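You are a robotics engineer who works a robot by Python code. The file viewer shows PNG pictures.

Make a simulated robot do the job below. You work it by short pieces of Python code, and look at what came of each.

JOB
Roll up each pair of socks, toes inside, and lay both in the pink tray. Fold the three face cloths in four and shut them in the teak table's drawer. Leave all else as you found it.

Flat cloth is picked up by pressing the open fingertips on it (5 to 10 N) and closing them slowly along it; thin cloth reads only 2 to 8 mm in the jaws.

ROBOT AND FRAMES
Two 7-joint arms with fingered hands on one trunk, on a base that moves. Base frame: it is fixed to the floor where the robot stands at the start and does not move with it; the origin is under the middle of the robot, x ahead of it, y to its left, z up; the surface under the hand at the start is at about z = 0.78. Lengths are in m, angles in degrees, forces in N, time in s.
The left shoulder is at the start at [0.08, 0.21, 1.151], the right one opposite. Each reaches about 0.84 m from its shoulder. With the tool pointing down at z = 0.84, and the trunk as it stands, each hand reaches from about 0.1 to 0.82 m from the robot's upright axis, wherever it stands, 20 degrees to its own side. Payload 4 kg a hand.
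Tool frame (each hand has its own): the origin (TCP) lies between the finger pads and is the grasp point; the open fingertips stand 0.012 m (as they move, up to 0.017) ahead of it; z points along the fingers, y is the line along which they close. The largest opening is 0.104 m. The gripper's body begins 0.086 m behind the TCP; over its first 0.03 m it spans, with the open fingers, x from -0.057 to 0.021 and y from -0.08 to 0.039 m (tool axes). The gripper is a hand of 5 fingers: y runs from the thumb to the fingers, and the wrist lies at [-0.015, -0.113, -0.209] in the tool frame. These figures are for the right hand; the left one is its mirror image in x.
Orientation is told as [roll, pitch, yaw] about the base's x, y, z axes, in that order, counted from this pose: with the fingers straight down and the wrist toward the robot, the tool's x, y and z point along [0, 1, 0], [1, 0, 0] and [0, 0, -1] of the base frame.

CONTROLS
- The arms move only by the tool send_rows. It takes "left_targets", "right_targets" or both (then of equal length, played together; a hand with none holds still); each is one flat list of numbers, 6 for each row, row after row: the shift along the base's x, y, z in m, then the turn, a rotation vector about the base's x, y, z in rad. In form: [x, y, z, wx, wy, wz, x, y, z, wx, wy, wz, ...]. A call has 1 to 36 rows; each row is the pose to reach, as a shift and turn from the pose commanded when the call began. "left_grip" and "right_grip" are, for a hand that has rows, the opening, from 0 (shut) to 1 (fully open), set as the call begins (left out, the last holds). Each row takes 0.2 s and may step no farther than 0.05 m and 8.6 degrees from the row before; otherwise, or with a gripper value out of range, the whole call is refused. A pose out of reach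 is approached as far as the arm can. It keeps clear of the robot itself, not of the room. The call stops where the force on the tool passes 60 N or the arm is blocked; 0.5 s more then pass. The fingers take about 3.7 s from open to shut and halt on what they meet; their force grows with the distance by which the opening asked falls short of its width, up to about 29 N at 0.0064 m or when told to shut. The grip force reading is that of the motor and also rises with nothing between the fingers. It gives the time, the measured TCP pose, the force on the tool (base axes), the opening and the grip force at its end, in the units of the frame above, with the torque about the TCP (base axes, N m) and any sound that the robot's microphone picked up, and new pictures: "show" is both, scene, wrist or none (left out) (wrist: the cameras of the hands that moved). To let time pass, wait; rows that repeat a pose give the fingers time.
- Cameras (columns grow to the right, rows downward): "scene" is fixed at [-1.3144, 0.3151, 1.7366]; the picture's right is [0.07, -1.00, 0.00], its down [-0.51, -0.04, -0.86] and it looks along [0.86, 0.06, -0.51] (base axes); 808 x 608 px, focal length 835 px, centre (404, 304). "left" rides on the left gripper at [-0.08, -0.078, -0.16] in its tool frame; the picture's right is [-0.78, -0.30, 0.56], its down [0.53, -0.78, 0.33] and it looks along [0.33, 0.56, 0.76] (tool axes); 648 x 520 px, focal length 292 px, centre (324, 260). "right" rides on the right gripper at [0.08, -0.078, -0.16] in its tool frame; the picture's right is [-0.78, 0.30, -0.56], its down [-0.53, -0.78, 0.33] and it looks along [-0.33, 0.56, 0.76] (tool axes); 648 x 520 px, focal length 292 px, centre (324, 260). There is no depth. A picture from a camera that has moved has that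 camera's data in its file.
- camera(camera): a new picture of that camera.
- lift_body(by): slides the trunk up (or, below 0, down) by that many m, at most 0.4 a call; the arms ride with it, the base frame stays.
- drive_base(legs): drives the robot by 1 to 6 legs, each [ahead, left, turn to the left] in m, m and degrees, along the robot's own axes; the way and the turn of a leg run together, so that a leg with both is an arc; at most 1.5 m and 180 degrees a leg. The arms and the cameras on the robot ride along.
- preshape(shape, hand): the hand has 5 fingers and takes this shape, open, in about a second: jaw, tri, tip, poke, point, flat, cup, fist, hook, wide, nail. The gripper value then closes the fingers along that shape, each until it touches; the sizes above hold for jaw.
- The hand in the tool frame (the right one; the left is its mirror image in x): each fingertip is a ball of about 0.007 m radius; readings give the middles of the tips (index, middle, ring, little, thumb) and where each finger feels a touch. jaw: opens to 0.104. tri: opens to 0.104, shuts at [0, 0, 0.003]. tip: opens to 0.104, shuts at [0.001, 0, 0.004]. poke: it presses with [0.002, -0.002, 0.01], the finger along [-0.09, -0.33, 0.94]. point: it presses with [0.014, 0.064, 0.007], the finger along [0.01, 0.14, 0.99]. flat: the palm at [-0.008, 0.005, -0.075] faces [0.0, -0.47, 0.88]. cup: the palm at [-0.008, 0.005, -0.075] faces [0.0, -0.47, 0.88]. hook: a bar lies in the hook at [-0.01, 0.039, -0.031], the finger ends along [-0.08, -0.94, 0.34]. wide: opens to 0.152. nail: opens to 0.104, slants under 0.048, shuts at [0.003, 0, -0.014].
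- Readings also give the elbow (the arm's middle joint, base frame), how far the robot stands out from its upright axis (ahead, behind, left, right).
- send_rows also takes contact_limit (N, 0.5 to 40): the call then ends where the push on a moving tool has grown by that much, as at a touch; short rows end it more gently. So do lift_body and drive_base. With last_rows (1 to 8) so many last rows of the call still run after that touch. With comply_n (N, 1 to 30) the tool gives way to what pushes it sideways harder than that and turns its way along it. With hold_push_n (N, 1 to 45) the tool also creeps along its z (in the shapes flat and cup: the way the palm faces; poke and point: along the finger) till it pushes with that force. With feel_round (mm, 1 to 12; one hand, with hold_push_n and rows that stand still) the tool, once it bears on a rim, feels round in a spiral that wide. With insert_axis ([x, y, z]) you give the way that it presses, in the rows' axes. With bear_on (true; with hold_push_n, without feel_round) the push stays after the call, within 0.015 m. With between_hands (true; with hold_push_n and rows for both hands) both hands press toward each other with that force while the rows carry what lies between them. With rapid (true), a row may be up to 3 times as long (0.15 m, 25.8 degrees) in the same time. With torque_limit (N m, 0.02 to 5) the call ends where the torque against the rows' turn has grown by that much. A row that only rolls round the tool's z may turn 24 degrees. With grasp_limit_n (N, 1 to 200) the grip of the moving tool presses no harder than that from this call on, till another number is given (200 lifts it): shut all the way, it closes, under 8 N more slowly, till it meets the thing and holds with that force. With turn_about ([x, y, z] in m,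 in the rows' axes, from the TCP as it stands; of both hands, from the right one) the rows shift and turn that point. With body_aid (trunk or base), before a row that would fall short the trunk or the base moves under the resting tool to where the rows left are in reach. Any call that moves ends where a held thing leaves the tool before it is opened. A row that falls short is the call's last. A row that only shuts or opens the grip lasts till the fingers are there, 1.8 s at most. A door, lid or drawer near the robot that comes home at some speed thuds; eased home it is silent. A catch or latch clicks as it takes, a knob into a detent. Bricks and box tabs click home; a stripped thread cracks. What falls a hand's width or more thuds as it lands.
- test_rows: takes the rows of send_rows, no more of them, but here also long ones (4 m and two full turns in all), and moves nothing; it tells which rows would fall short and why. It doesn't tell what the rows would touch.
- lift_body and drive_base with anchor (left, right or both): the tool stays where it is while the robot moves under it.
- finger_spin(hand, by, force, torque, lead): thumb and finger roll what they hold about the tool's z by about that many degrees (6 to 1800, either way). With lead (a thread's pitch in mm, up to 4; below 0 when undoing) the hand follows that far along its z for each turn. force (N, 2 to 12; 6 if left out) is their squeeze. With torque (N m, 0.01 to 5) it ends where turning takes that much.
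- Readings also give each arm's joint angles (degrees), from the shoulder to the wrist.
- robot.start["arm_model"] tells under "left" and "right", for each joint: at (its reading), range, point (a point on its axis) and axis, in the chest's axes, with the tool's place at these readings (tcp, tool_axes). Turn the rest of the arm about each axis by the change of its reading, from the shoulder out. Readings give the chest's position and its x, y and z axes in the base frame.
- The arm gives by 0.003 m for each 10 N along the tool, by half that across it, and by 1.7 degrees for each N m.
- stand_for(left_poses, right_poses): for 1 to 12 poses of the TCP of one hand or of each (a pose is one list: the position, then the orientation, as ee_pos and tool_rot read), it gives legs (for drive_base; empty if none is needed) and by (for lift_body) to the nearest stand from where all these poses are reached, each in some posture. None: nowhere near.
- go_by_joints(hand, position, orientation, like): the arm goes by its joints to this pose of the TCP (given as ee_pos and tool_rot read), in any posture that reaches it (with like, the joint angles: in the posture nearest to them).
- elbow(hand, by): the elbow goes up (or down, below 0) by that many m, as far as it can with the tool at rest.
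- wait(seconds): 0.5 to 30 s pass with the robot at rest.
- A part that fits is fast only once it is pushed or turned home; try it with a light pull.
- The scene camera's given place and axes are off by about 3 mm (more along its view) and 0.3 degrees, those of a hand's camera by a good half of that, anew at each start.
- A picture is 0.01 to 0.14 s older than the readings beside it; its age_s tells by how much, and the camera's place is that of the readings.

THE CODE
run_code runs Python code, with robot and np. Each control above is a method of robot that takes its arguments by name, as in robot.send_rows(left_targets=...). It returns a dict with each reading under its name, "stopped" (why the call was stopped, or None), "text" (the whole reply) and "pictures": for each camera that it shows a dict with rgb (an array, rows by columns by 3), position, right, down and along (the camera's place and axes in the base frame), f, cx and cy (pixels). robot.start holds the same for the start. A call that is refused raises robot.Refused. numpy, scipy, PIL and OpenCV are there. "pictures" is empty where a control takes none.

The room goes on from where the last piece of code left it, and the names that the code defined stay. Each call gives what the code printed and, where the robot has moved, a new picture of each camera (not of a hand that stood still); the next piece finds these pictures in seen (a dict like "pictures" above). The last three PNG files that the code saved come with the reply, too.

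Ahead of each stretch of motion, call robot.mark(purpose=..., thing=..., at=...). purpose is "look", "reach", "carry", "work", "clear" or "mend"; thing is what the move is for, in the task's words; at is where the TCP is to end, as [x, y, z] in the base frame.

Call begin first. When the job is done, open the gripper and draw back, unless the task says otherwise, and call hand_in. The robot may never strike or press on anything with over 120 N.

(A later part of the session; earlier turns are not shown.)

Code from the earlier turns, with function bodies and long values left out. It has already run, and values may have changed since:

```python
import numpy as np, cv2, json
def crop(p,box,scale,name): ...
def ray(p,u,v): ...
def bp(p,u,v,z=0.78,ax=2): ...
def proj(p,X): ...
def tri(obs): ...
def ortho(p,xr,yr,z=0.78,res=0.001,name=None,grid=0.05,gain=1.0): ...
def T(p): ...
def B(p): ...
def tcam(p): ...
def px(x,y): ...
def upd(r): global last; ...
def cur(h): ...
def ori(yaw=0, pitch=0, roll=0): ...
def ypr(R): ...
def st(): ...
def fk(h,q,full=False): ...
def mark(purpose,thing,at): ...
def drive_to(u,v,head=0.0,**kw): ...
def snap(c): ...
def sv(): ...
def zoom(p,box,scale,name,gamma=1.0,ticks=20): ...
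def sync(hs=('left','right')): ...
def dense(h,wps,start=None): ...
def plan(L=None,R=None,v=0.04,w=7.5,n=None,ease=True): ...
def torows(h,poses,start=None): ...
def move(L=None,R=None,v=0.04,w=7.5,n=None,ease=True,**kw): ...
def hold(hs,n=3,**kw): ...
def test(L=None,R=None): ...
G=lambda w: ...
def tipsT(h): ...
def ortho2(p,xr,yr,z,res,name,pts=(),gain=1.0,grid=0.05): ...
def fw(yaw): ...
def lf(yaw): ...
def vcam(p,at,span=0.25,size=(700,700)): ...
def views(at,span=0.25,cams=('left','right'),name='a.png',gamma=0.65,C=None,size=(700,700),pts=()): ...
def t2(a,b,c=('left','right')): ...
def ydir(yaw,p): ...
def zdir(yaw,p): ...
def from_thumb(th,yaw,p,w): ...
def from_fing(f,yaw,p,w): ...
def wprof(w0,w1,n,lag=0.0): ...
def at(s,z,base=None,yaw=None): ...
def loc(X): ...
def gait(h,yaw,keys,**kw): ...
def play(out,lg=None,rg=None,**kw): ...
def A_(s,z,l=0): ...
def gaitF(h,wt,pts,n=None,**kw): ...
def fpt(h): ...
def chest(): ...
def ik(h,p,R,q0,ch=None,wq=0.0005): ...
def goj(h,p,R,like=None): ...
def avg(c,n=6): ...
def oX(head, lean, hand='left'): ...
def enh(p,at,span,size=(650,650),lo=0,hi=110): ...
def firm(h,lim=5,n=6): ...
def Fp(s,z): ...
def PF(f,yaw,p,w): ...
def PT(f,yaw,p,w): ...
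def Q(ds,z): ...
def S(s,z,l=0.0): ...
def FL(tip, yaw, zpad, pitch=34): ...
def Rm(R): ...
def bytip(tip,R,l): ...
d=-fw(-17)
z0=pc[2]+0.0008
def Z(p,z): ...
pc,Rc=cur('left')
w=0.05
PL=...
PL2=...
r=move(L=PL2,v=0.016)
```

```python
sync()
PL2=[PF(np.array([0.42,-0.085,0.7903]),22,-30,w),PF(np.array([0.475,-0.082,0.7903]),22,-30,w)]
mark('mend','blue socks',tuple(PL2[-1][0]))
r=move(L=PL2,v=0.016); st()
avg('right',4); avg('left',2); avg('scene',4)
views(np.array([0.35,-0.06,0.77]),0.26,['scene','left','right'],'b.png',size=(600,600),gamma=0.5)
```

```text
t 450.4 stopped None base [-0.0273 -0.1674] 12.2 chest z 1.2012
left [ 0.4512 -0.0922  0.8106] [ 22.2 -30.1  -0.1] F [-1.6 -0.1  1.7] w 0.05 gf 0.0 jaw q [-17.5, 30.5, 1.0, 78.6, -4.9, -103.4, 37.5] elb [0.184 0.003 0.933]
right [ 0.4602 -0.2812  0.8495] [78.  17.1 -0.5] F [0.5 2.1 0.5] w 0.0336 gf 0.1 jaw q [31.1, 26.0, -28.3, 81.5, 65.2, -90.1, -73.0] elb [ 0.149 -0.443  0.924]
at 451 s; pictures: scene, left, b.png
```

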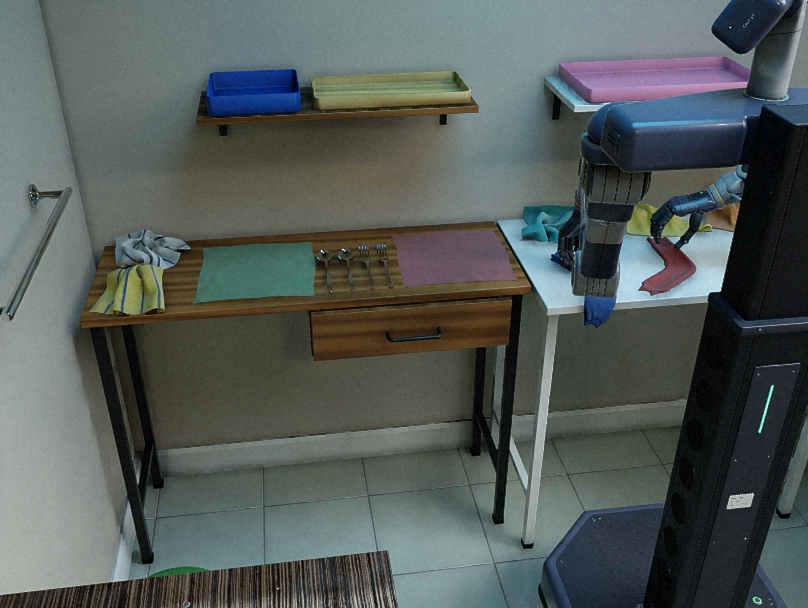

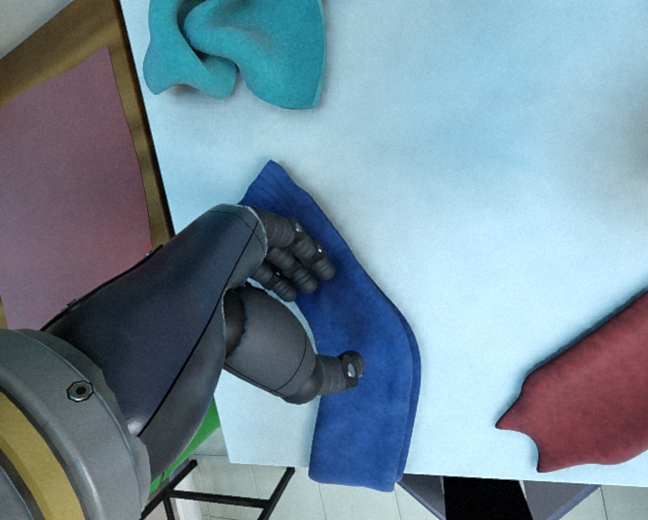

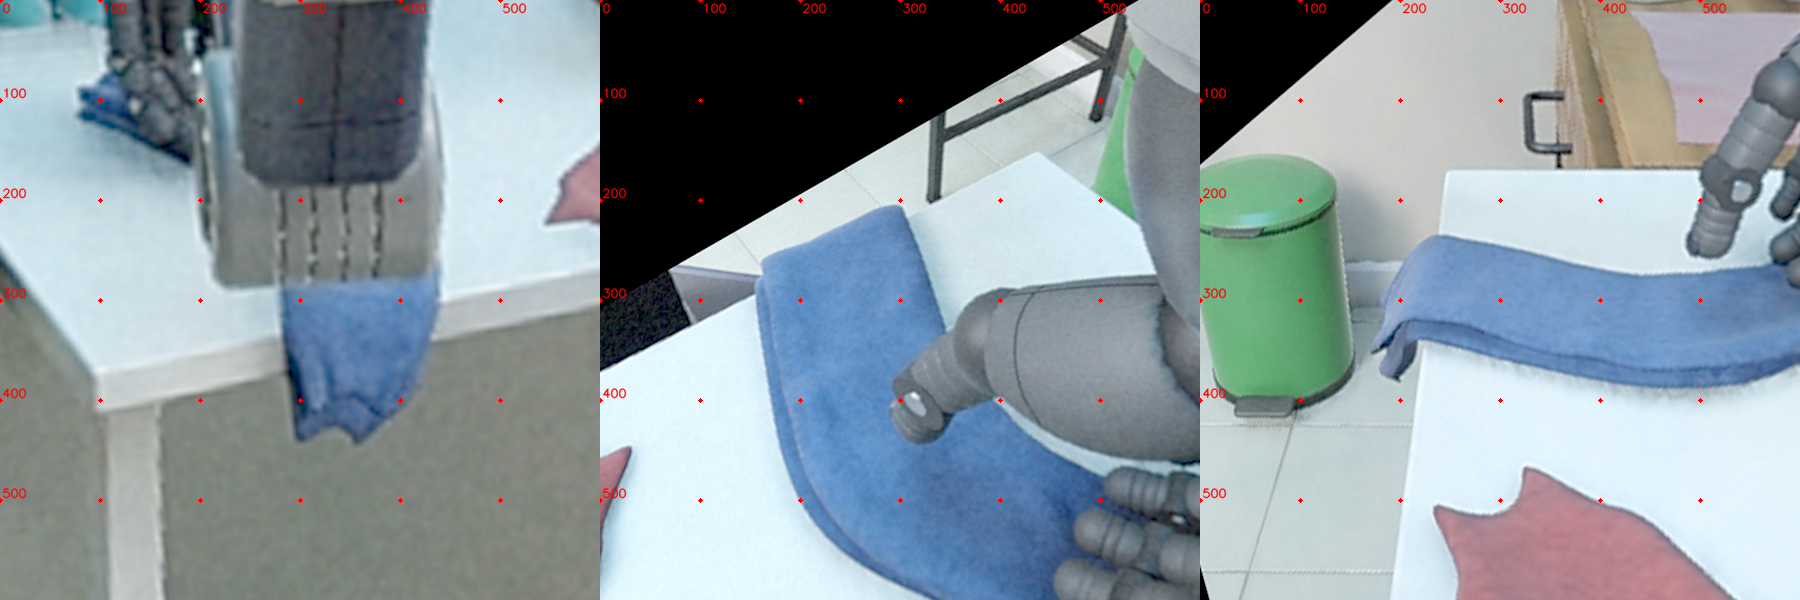

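```python
sync()
r=move(L=[PF(np.array([0.493,-0.082,0.7903]),22,-30,w)],v=0.014)
pl=avg('left',2)
mark('reach','blue socks',(0.27,-0.075,0.80))
PL=[PF(np.array([0.49,-0.082,0.815]),20,-26,w),(np.array([0.39,-0.08,0.865]),ori(5,15)),(np.array([0.29,-0.072,0.84]),ori(-8,45)),(np.array([0.262,-0.068,0.80]),ori(-10,60))]
print(test(L=PL))
ortho2(pl,(0.27,0.62),(-0.2,0.07),0.785,0.0005,'a.png',gain=1.3)
```

```text
every row is in reach
left fingertips at the last pose, as now bent (base frame): [[0.289, -0.015, 0.825], [0.289, 0.002, 0.825], [0.286, 0.018, 0.827], [0.275, 0.033, 0.835], [0.256, -0.012, 0.769]]
None
at 452 s; pictures: scene, left, a.png
```

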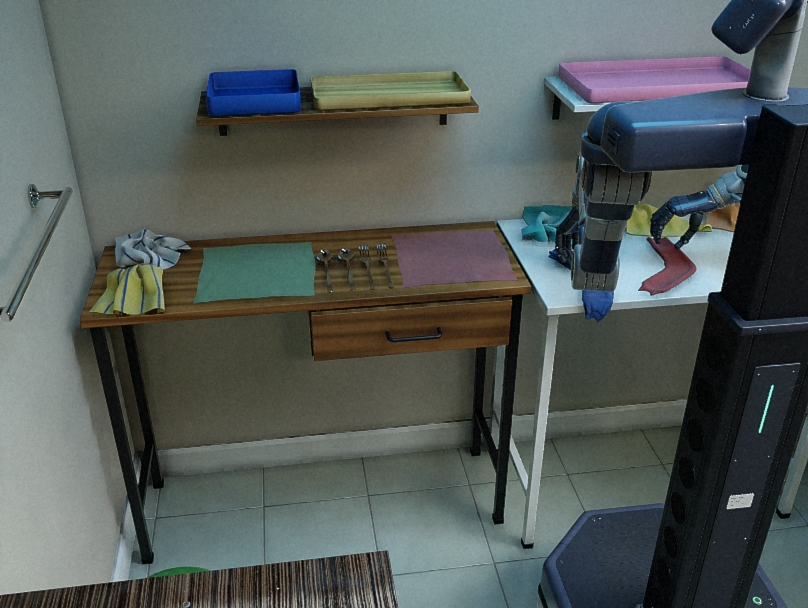

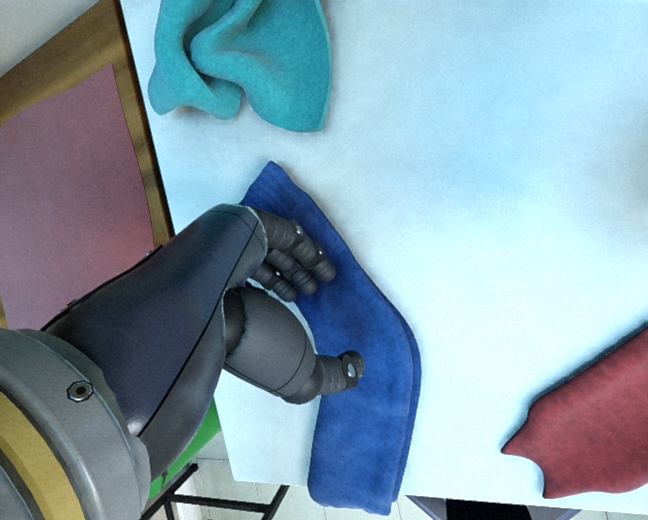

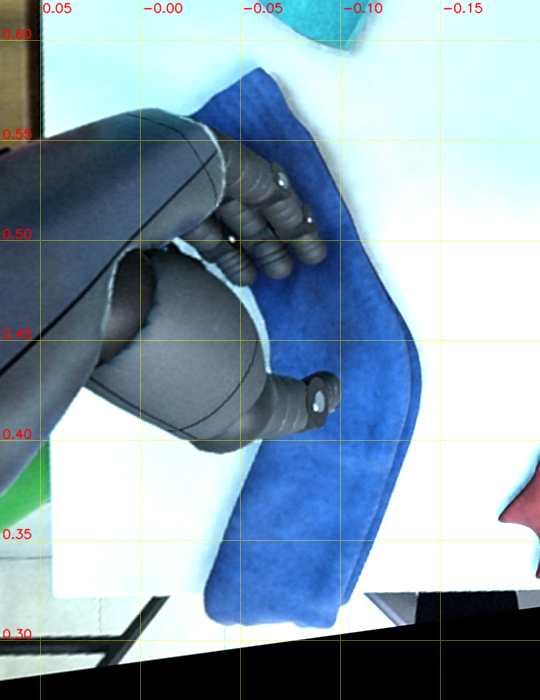

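```python
sync()
YW=-20; p0=np.array([0.322,-0.071,0.0])   # s=0 at the table edge
w=0.075
PL=[PF(np.array([0.49,-0.082,0.815]),20,-26,0.05),(np.array([0.39,-0.08,0.875]),ori(3,12)),(np.array([0.29,-0.06,0.845]),ori(-14,45)),PT(S(-0.062,0.745),YW,62,w)]
print(test(L=PL+[PT(S(-0.04,0.72),YW,66,w),PT(S(-0.01,0.722),YW,66,w)]))
mark('reach','blue socks',tuple(PL[-1][0]))
r=move(L=PL,v=0.035,lg=G(w)); st()
avg('right',4); avg('left',3); avg('scene',3)
views(np.array([0.31,-0.065,0.765]),0.16,['left','right'],'b.png',size=(700,700),gamma=0.5)
```

```text
every row is in reach
left fingertips at the last pose, as now bent (base frame): [[0.351, -0.009, 0.791], [0.354, 0.008, 0.791], [0.353, 0.024, 0.793], [0.344, 0.042, 0.801], [0.325, 0.0, 0.732]]
None
t 456.7 stopped None base [-0.0273 -0.1675] 12.2 chest z 1.2016
left [ 0.2809 -0.0555  0.7852] [-20.3  62.1   0.3] F [-2.5 -3.   0.5] w 0.0754 gf 0.0 jaw q [-61.8, -41.2, 0.8, 84.2, -134.9, -66.7, 151.0] elb [-0.047  0.23   0.989]
right [ 0.4602 -0.2807  0.8494] [78.  17.  -0.5] F [0.3 1.9 0.5] w 0.0336 gf 0.1 jaw q [31.0, 26.1, -28.3, 81.2, 65.2, -90.0, -73.1] elb [ 0.15  -0.445  0.924]
at 457 s; pictures: scene, left, b.png
```

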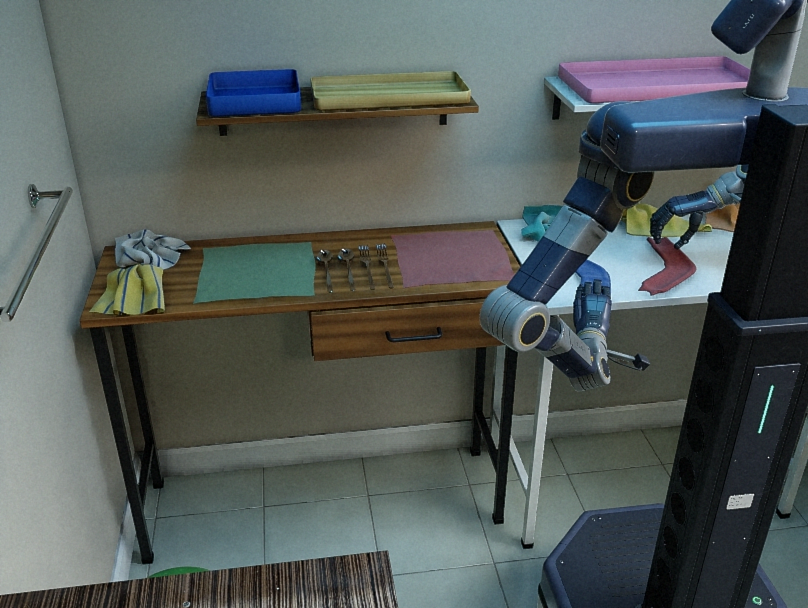

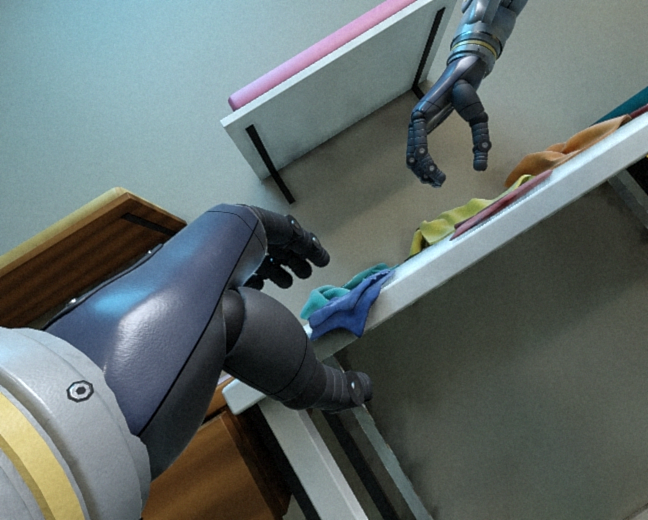

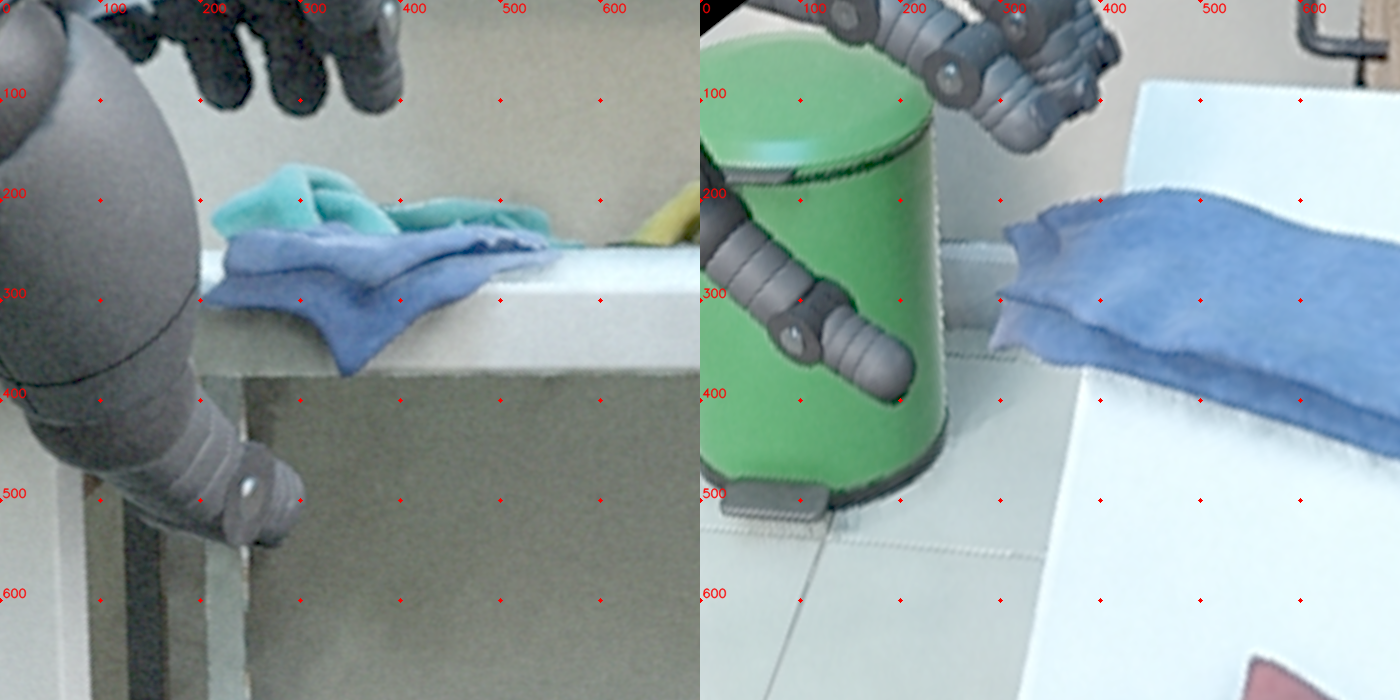

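```python
sync()
t2((347,376),(990-700,350)); t2((228,272),(1005-700,228))
flip=[(S(0.004,0.80),ori(YW,40)),(S(0.02,0.812),ori(YW,5)),(S(0.04,0.812),ori(YW,-28)),(S(0.05,0.805),ori(YW,-50))]
print(test(L=[PT(S(-0.012,0.748),YW,62,w),PT(S(-0.009,0.781),YW,54,0.004)]+flip))
```

```text
[ 0.2957 -0.0641  0.7619] err 0.0010
[ 0.2957 -0.0398  0.7826] err 0.0008
every row is in reach
left fingertips at the last pose, as now bent (base frame): [[0.405, -0.016, 0.768], [0.407, 0.001, 0.768], [0.411, 0.016, 0.77], [0.426, 0.03, 0.778], [0.348, -0.002, 0.838]]
None
at 457 s; pictures: scene
```

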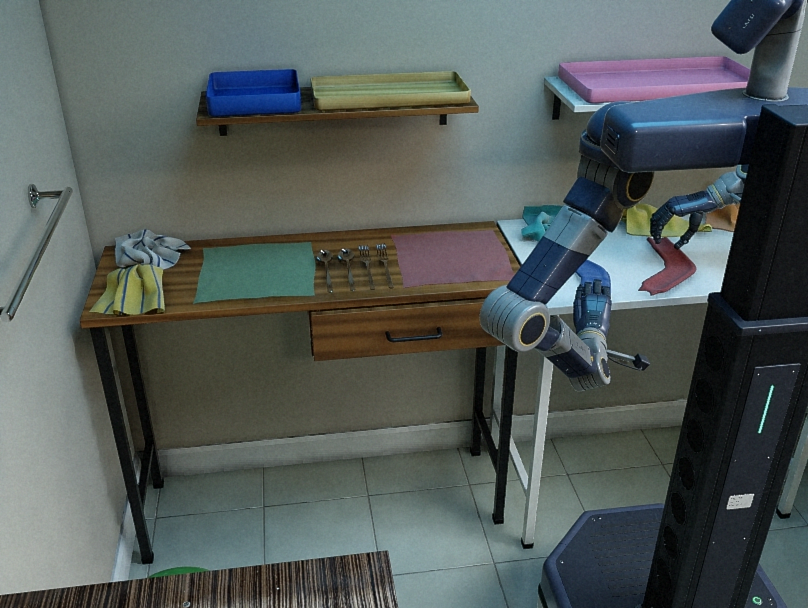

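```python
p0=np.array([0.322,-0.067,0.0])
mark('reach','blue socks',tuple(S(-0.003,0.787)))
r=gait('left',YW,[(0.0,[(S(-0.034,0.744),63),(S(-0.013,0.75),63),(S(-0.0105,0.765),60),(S(-0.0095,0.776),56),(S(-0.009,0.781),52)])])
firm('left'); st(); print(tipsT('left'))
avg('right',4); avg('left',3)
views(np.array([0.32,-0.065,0.785]),0.13,['left','right'],'b.png',size=(700,700),gamma=0.5)
```

```text
left grip 5.3 0.0 [[-0.0057, 0.0033, 0.0035], [0.0104, 0.0017, 0.005], [0.027, -0.0003, 0.0008], [0.042, 0.0016, -0.0125], [-0.0001, -0.0131, 0.0043]]
t 461.9 stopped None base [-0.0273 -0.1674] 12.2 chest z 1.201
left [ 0.315  -0.0649  0.7904] [-20.5  51.8   0.5] F [-3.9 -1.   3.3] w 0.0 gf 5.3 jaw q [-59.8, -42.3, 6.5, 95.6, -127.6, -45.8, 143.6] elb [-0.057  0.23   0.993]
right [ 0.46   -0.2807  0.8495] [78.  17.1 -0.5] F [0.6 2.  0.3] w 0.0336 gf 0.1 jaw q [31.0, 26.2, -28.3, 81.1, 65.2, -90.0, -73.0] elb [ 0.151 -0.445  0.924]
[[ 0.3176 -0.0719  0.7908]
 [ 0.3233 -0.0568  0.7887]
 [ 0.3247 -0.0397  0.7898]
 [ 0.3211 -0.0224  0.7996]
 [ 0.3106 -0.0633  0.7774]]
at 462 s; pictures: scene, left, b.png
```

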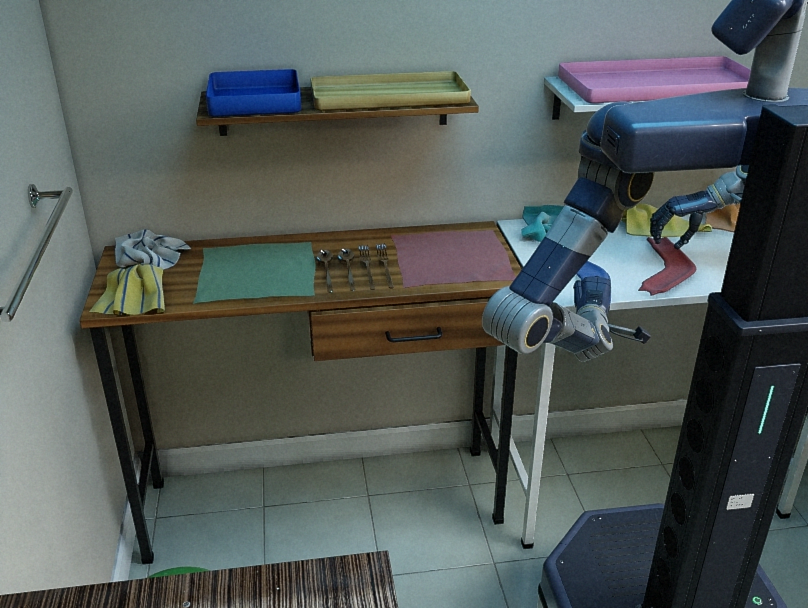

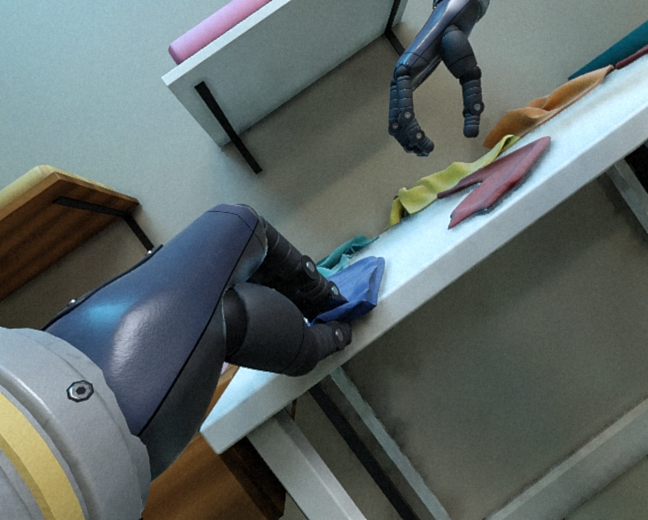

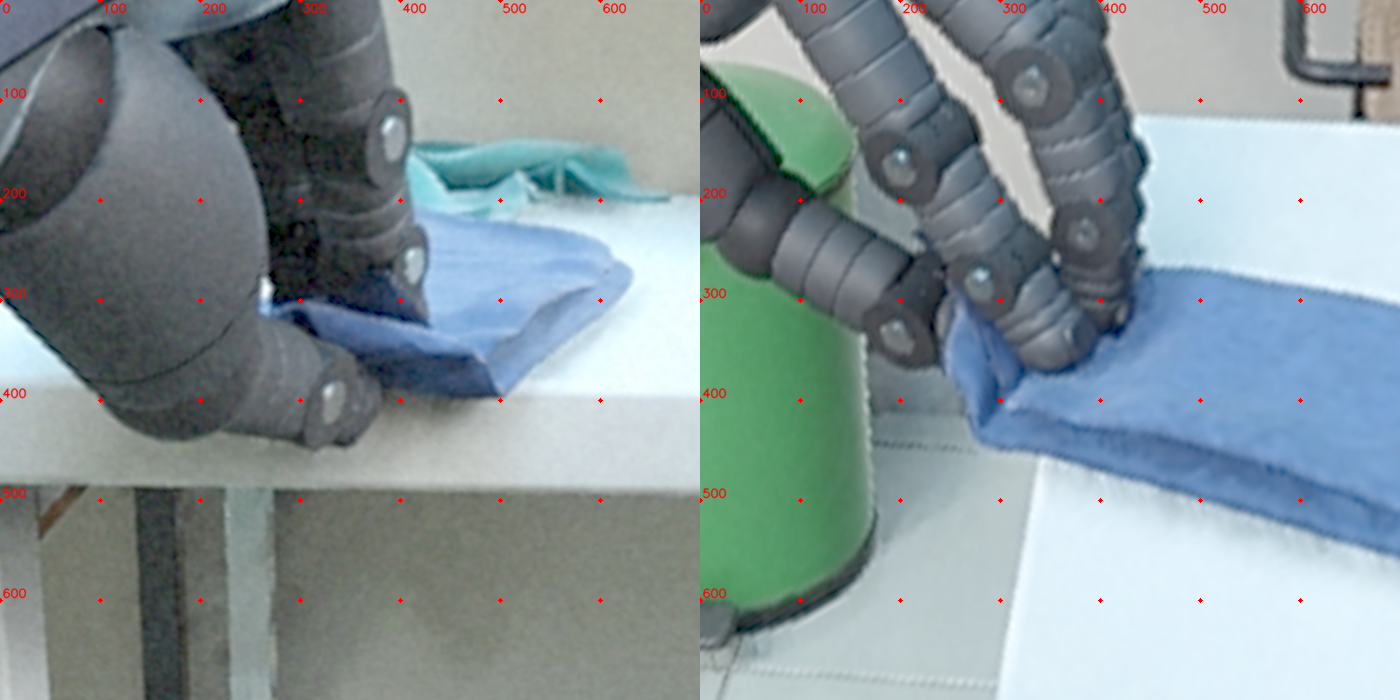

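```python
sync()
mark('work','blue socks',tuple(S(0.05,0.804)))
r=move(L=[(S(-0.006,0.797),ori(YW,47))],n=2); firm('left')
flip=[(S(0.002,0.809),ori(YW,30)),(S(0.02,0.815),ori(YW,0)),(S(0.039,0.812),ori(YW,-28)),(S(0.05,0.805),ori(YW,-48))]
print(test(L=flip))
r=move(L=flip,v=0.02); st()
avg('right',4); avg('left',3)
views(np.array([0.355,-0.075,0.795]),0.13,['left','right'],'b.png',size=(700,700),gamma=0.5)
```

```text
> left_touch: [-, -, -, -, [0.0042, -0.0133, 0.0113]]
left grip 5.0 0.0 [[-0.0065, 0.0022, 0.0029], [0.0115, 0.0008, 0.0053], [0.027, -0.0003, 0.0008], [0.042, 0.0016, -0.0125], [-0.0001, -0.0131, 0.0043]]
every row is in reach
left fingertips at the last pose, as now bent (base frame): [[0.377, -0.008, 0.799], [0.378, 0.009, 0.799], [0.383, 0.024, 0.804], [0.395, 0.038, 0.811], [0.368, -0.001, 0.81]]
None
t 467.1 stopped None base [-0.0273 -0.1674] 12.2 chest z 1.2011
left [ 0.3708 -0.0844  0.8042] [-19.6 -48.1   0.3] F [ 1.5  0.7 -2.3] w 0.0 gf 5.2 jaw q [-53.8, 41.8, 58.4, 74.9, -39.5, -108.3, -23.2] elb [ 0.155 -0.121  0.97 ]
right [ 0.4601 -0.2813  0.8496] [78.  17.1 -0.5] F [0.1 2.1 0.8] w 0.0336 gf 0.0 jaw q [31.1, 26.0, -28.3, 81.6, 65.1, -90.1, -72.9] elb [ 0.149 -0.443  0.924]
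at 467 s; pictures: scene, left, b.png
```

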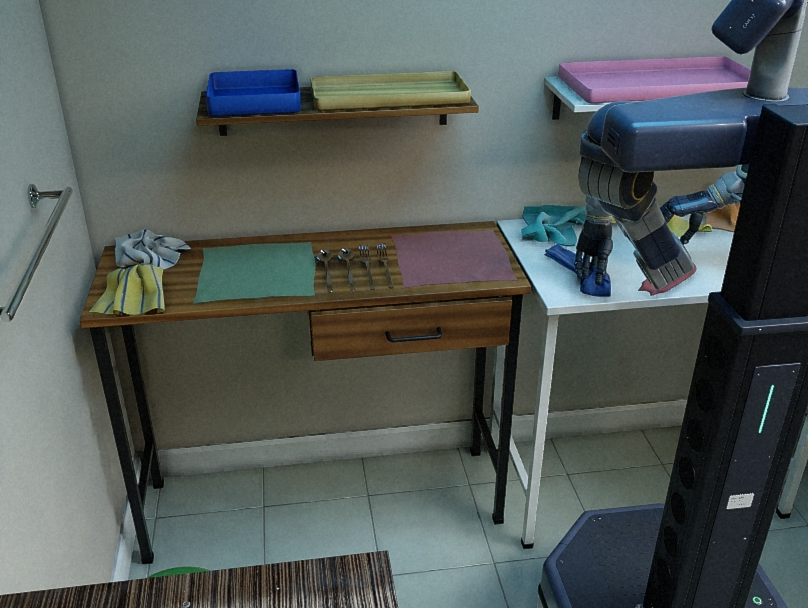

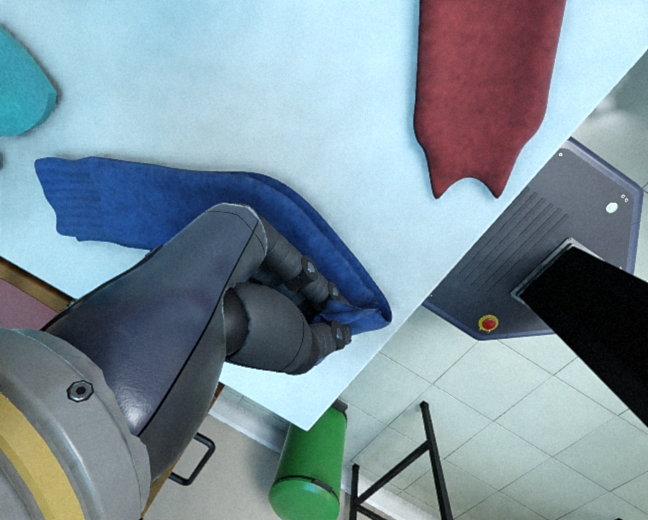

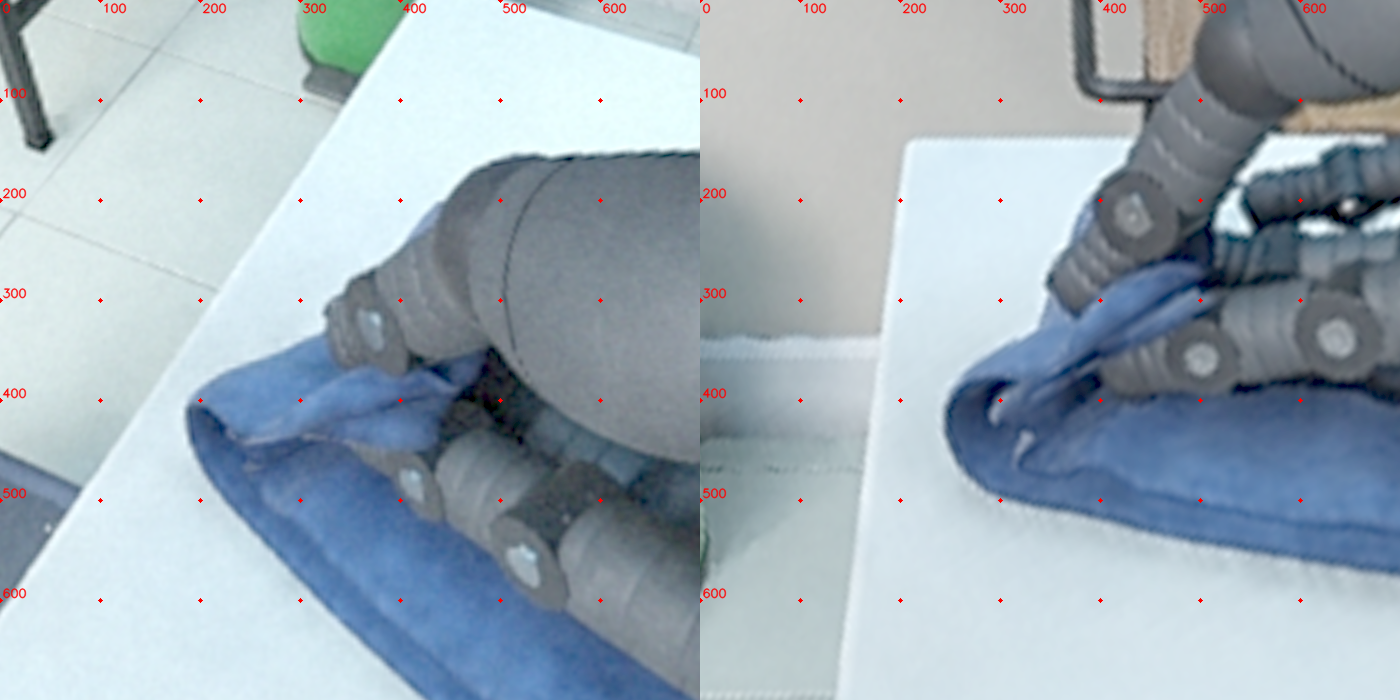

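```python
sync()
th=tipsT('left')[4]; s_th=(th-p0)@fw(YW); print(th,s_th)
mark('clear','blue socks',tuple(S(0.05,0.80)))
r=gait('left',YW,[(0.036,[(S(s_th,0.809),-36),(S(s_th,0.805),-18),(S(s_th-0.002,0.799),-3),(S(s_th-0.003,0.795),10)])]); st(); print(tipsT('left'))
mark('reach','blue socks',tuple(S(0.0,0.83)))
PL=[PT(S(s_th-0.003,0.82),YW,14,0.036),PT(S(-0.025,0.815),YW,32,0.036)]
print(test(L=PL))
r=move(L=PL,v=0.025); st()
avg('right',4); avg('left',3)
views(np.array([0.36,-0.08,0.79]),0.13,['left','right'],'b.png',size=(700,700),gamma=0.5)
```

```text
[ 0.3607 -0.0809  0.8106] 0.041132525911350616
t 469.8 stopped None base [-0.0272 -0.1676] 12.2 chest z 1.2007
left [ 0.3802 -0.0873  0.8016] [-20.1  10.   -0.2] F [ 0.6 -1.6 -1.2] w 0.0384 gf 0.1 jaw q [-84.3, -24.2, 48.0, 114.2, -1.0, -53.5, 26.1] elb [0.027 0.176 0.933]
right [ 0.4601 -0.2802  0.8499] [78.  17.  -0.5] F [0.9 2.2 0.5] w 0.0336 gf 0.1 jaw q [31.0, 26.1, -28.3, 81.5, 65.2, -90.1, -72.8] elb [ 0.15  -0.445  0.924]
[[ 0.402  -0.1013  0.8025]
 [ 0.4079 -0.0857  0.8017]
 [ 0.4134 -0.0703  0.8059]
 [ 0.4189 -0.0557  0.8185]
 [ 0.3573 -0.0785  0.7943]]
every row is in reach
left fingertips at the last pose, as now bent (base frame): [[0.346, -0.004, 0.84], [0.348, 0.012, 0.84], [0.349, 0.029, 0.844], [0.346, 0.045, 0.855], [0.303, 0.007, 0.814]]
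None
t 472.2 stopped None base [-0.0273 -0.1675] 12.2 chest z 1.2011
left [ 0.3167 -0.0652  0.8298] [-20.   32.    0.2] F [-0.9 -0.3 -1. ] w 0.0384 gf 0.1 jaw q [-40.3, -44.5, 6.7, 120.2, -56.5, -15.4, 65.5] elb [-0.119  0.187  1.001]
right [ 0.4607 -0.2804  0.8496] [78.  17.  -0.5] F [1.1 2.4 1.2] w 0.0336 gf 0.0 jaw q [30.9, 26.2, -28.3, 81.2, 65.2, -90.0, -72.9] elb [ 0.151 -0.445  0.924]
at 472 s; pictures: scene, left, b.png
```

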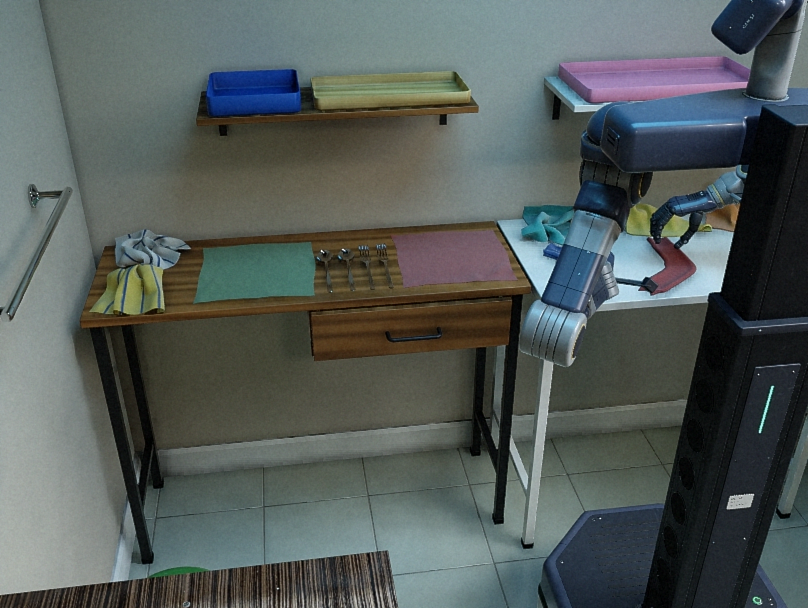

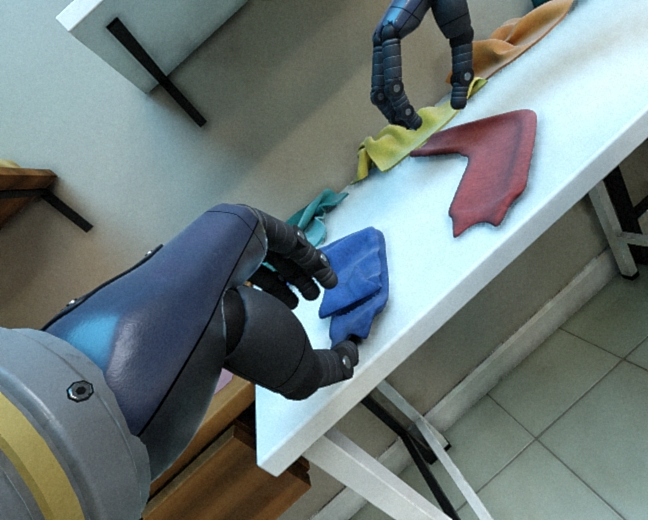

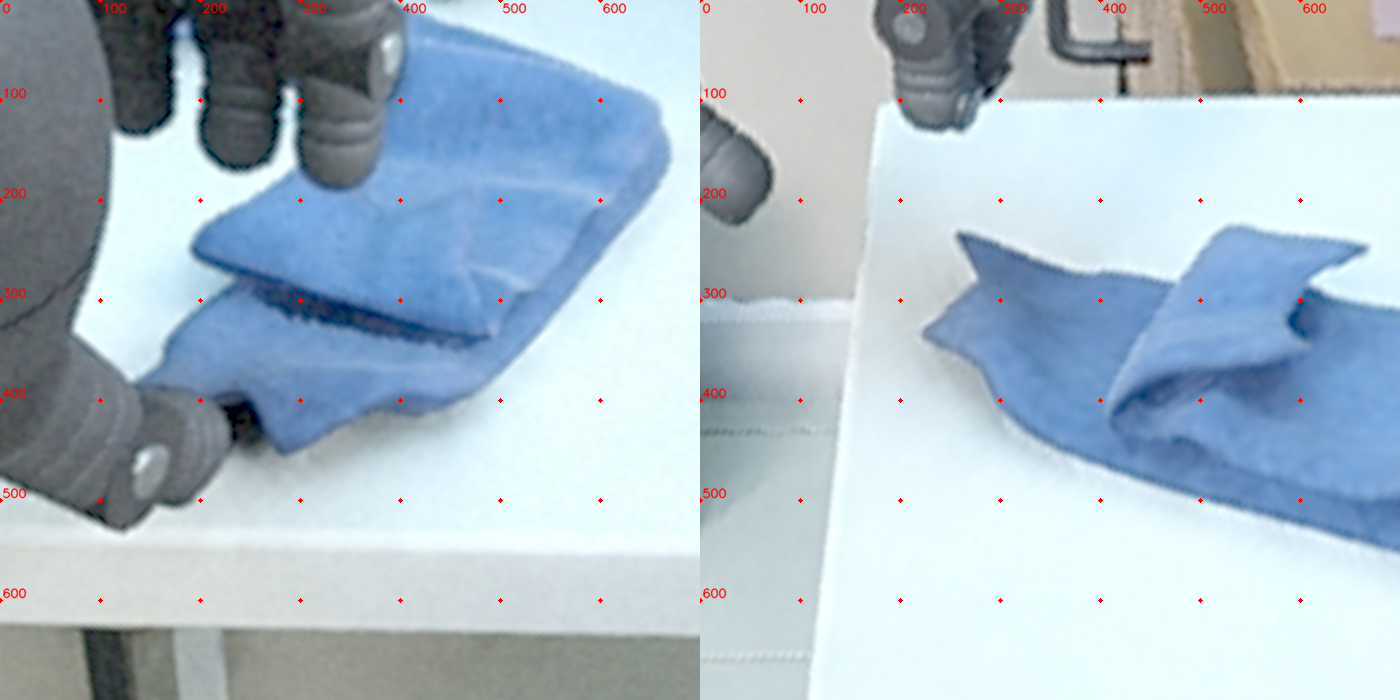

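```python
a1=t2((283,452),(923-700,335)); a2=t2((490,335),(1108-700,412)); a3=t2((192,245),(1225-700,230)); a4=t2((140,385),(958-700,233)); a5=t2((240,393),(978-700,285))
for a_ in (a1,a2,a3,a4,a5): print(round((a_-p0)@fw(YW),4),round((a_-p0)@lf(YW),4),round(a_[2],4))
```

```text
[ 0.3353 -0.0691  0.7857] err 0.0010
[ 0.3688 -0.1053  0.7908] err 0.0021
[ 0.3948 -0.0451  0.7944] err 0.0017
[ 0.3416 -0.044   0.7944] err 0.0009
[ 0.3456 -0.0605  0.7912] err 0.0015
0.0132 0.0026 0.7857
0.0571 -0.02 0.7908
0.0609 0.0455 0.7944
0.0106 0.0283 0.7944
0.0199 0.0142 0.7912
at 472 s; pictures: none, as the robot has not moved
```

```python
sync()
p0=p0+0.010*lf(YW)
mark('mend','blue socks',tuple(S(0.033,0.795)))
r=move(L=[PT(S(-0.014,0.797),YW,42,0.03),PT(S(-0.002,0.7895),YW,46,0.03)],v=0.015,lg=G(0.03))
r=gait('left',YW,[(0.0,[(S(0.013,0.789),44),(S(0.025,0.789),38)])],grasp_limit_n=12)
firm('left'); st(); print(tipsT('left'))
avg('right',4); avg('left',3)
views(np.array([0.37,-0.075,0.79]),0.13,['left','right'],'a.png',size=(700,700),gamma=0.5)
```

```text
left grip 12.2 0.0 [[-0.0083, -0.0002, 0.0028], [0.0105, 0.0057, 0.0053], [0.0272, -0.0015, -0.0002], [0.0425, 0.0013, -0.0121], [0.0007, -0.0036, 0.0045]]
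t 475.9 stopped None base [-0.0273 -0.1674] 12.2 chest z 1.2013
left [ 0.3523 -0.067   0.7963] [-20.3  38.2   0. ] F [-1.1 -1.5  0. ] w 0.0 gf 12.2 jaw q [-6.4, -35.8, -2.2, 106.7, -72.3, 12.0, 67.5] elb [-0.136  0.066  0.97 ]
right [ 0.4601 -0.2808  0.8497] [78.  17.1 -0.5] F [0.8 3.2 1.5] w 0.0336 gf 0.1 jaw q [31.0, 26.1, -28.3, 81.3, 65.2, -90.0, -73.0] elb [ 0.15  -0.445  0.924]
[[ 0.3509 -0.0754  0.794 ]
 [ 0.3632 -0.0599  0.7957]
 [ 0.3605 -0.0411  0.7955]
 [ 0.361  -0.0249  0.8066]
 [ 0.3525 -0.0663  0.7905]]
at 476 s; pictures: scene, left, a.png
```

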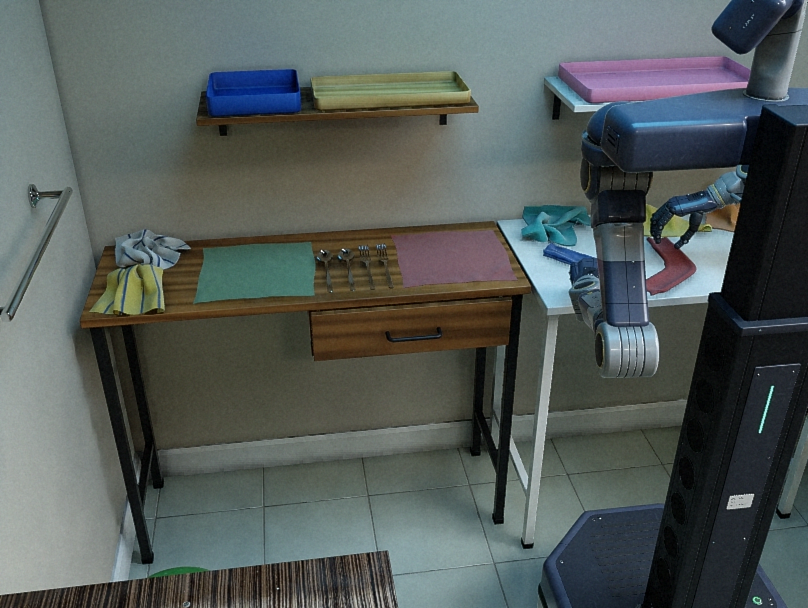

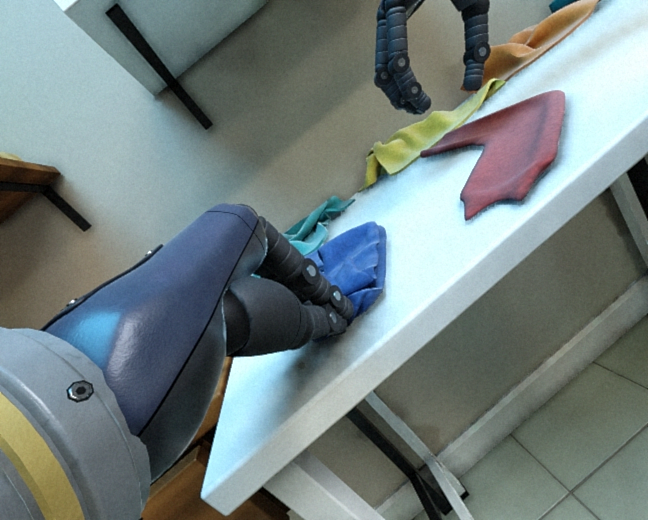

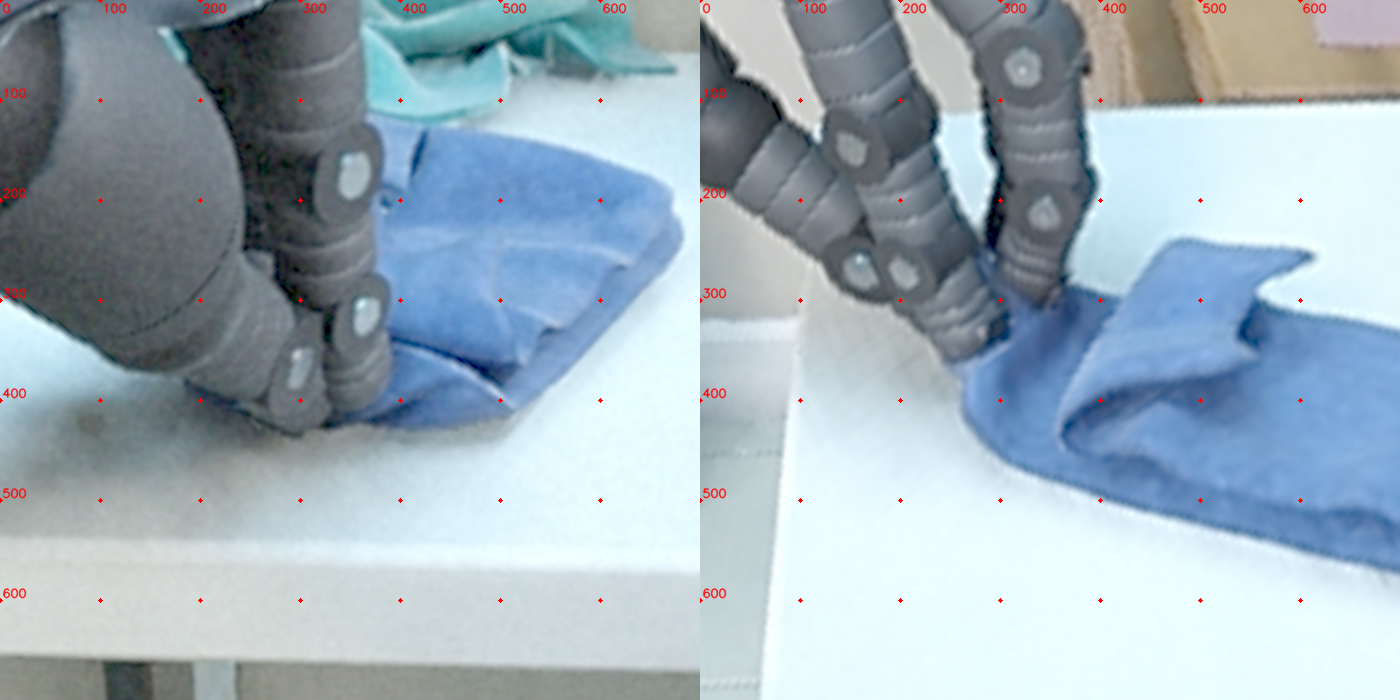

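```python
sync()
mark('mend','blue socks',tuple(S(0.05,0.815)))
r=move(L=[(S(0.033,0.808),ori(YW,28)),(S(0.048,0.817),ori(YW,2))],v=0.015); st()
avg('right',4); avg('left',3)
views(np.array([0.375,-0.075,0.80]),0.13,['left','right'],'a.png',size=(700,700),gamma=0.5)
```

```text
t 477.8 stopped None base [-0.0273 -0.1675] 12.2 chest z 1.201
left [ 0.3704 -0.0746  0.8171] [-20.    1.9  -0.3] F [ 0.5 -0.2 -1.2] w 0.0 gf 12.1 jaw q [-93.4, -22.3, 61.6, 117.0, 7.6, -68.1, 20.0] elb [0.044 0.167 0.927]
right [ 0.4601 -0.2809  0.8496] [78.  17.1 -0.5] F [0.8 2.7 0.9] w 0.0336 gf 0.1 jaw q [31.0, 26.0, -28.3, 81.5, 65.2, -90.1, -72.9] elb [ 0.15  -0.444  0.924]
at 478 s; pictures: scene, left, a.png
```

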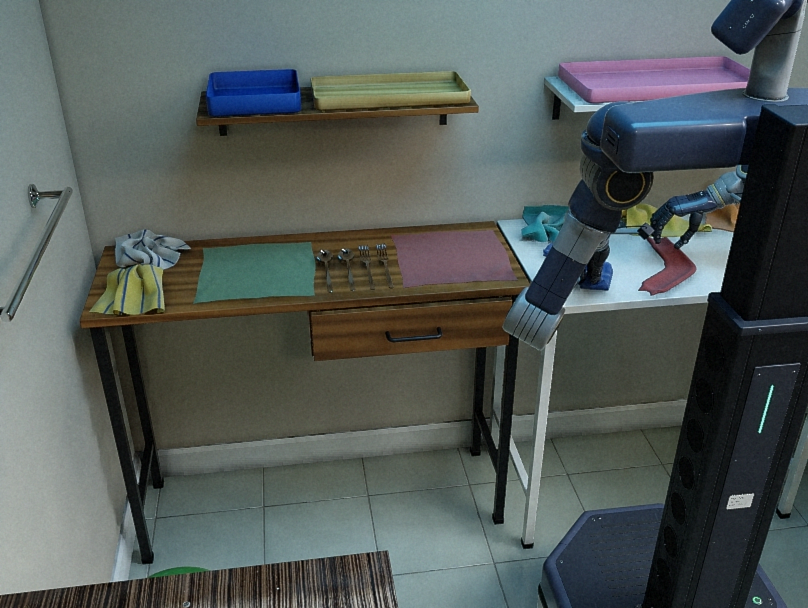

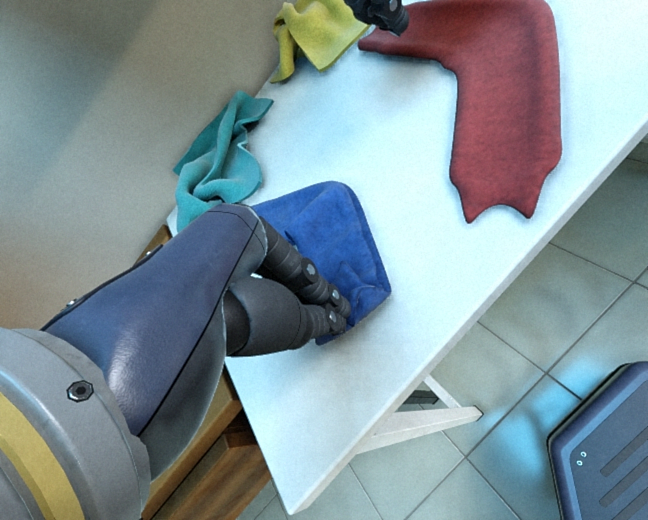

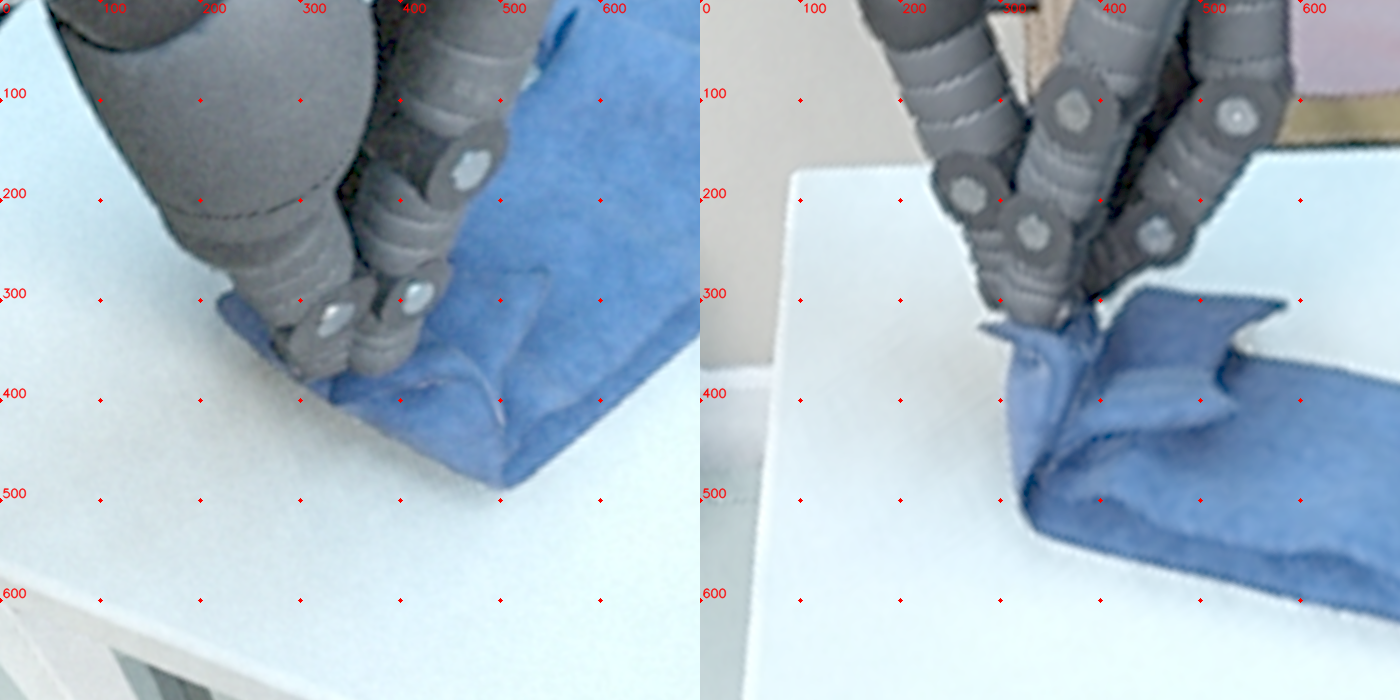

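```python
sync()
mark('mend','blue socks',tuple(S(0.097,0.808)))
r=move(L=[(S(0.075,0.818),ori(YW,-22)),(S(0.097,0.809),ori(YW,-36))],v=0.015); st()
avg('right',4); avg('left',3)
views(np.array([0.39,-0.08,0.80]),0.13,['left','right'],'a.png',size=(700,700),gamma=0.5)
```

```text
t 480.1 stopped None base [-0.0273 -0.1674] 12.2 chest z 1.2012
left [ 0.4172 -0.0902  0.8096] [-19.8 -36.3   0.2] F [ 0.7 -0.5 -0.7] w 0.0 gf 12.4 jaw q [-53.5, 43.7, 59.8, 77.2, -37.1, -99.5, -25.4] elb [ 0.159 -0.127  0.977]
right [ 0.4603 -0.2813  0.8496] [78.  17.1 -0.5] F [0.2 2.5 0.5] w 0.0336 gf 0.1 jaw q [31.1, 26.0, -28.3, 81.6, 65.1, -90.1, -72.9] elb [ 0.149 -0.443  0.924]
at 480 s; pictures: scene, left, a.png
```

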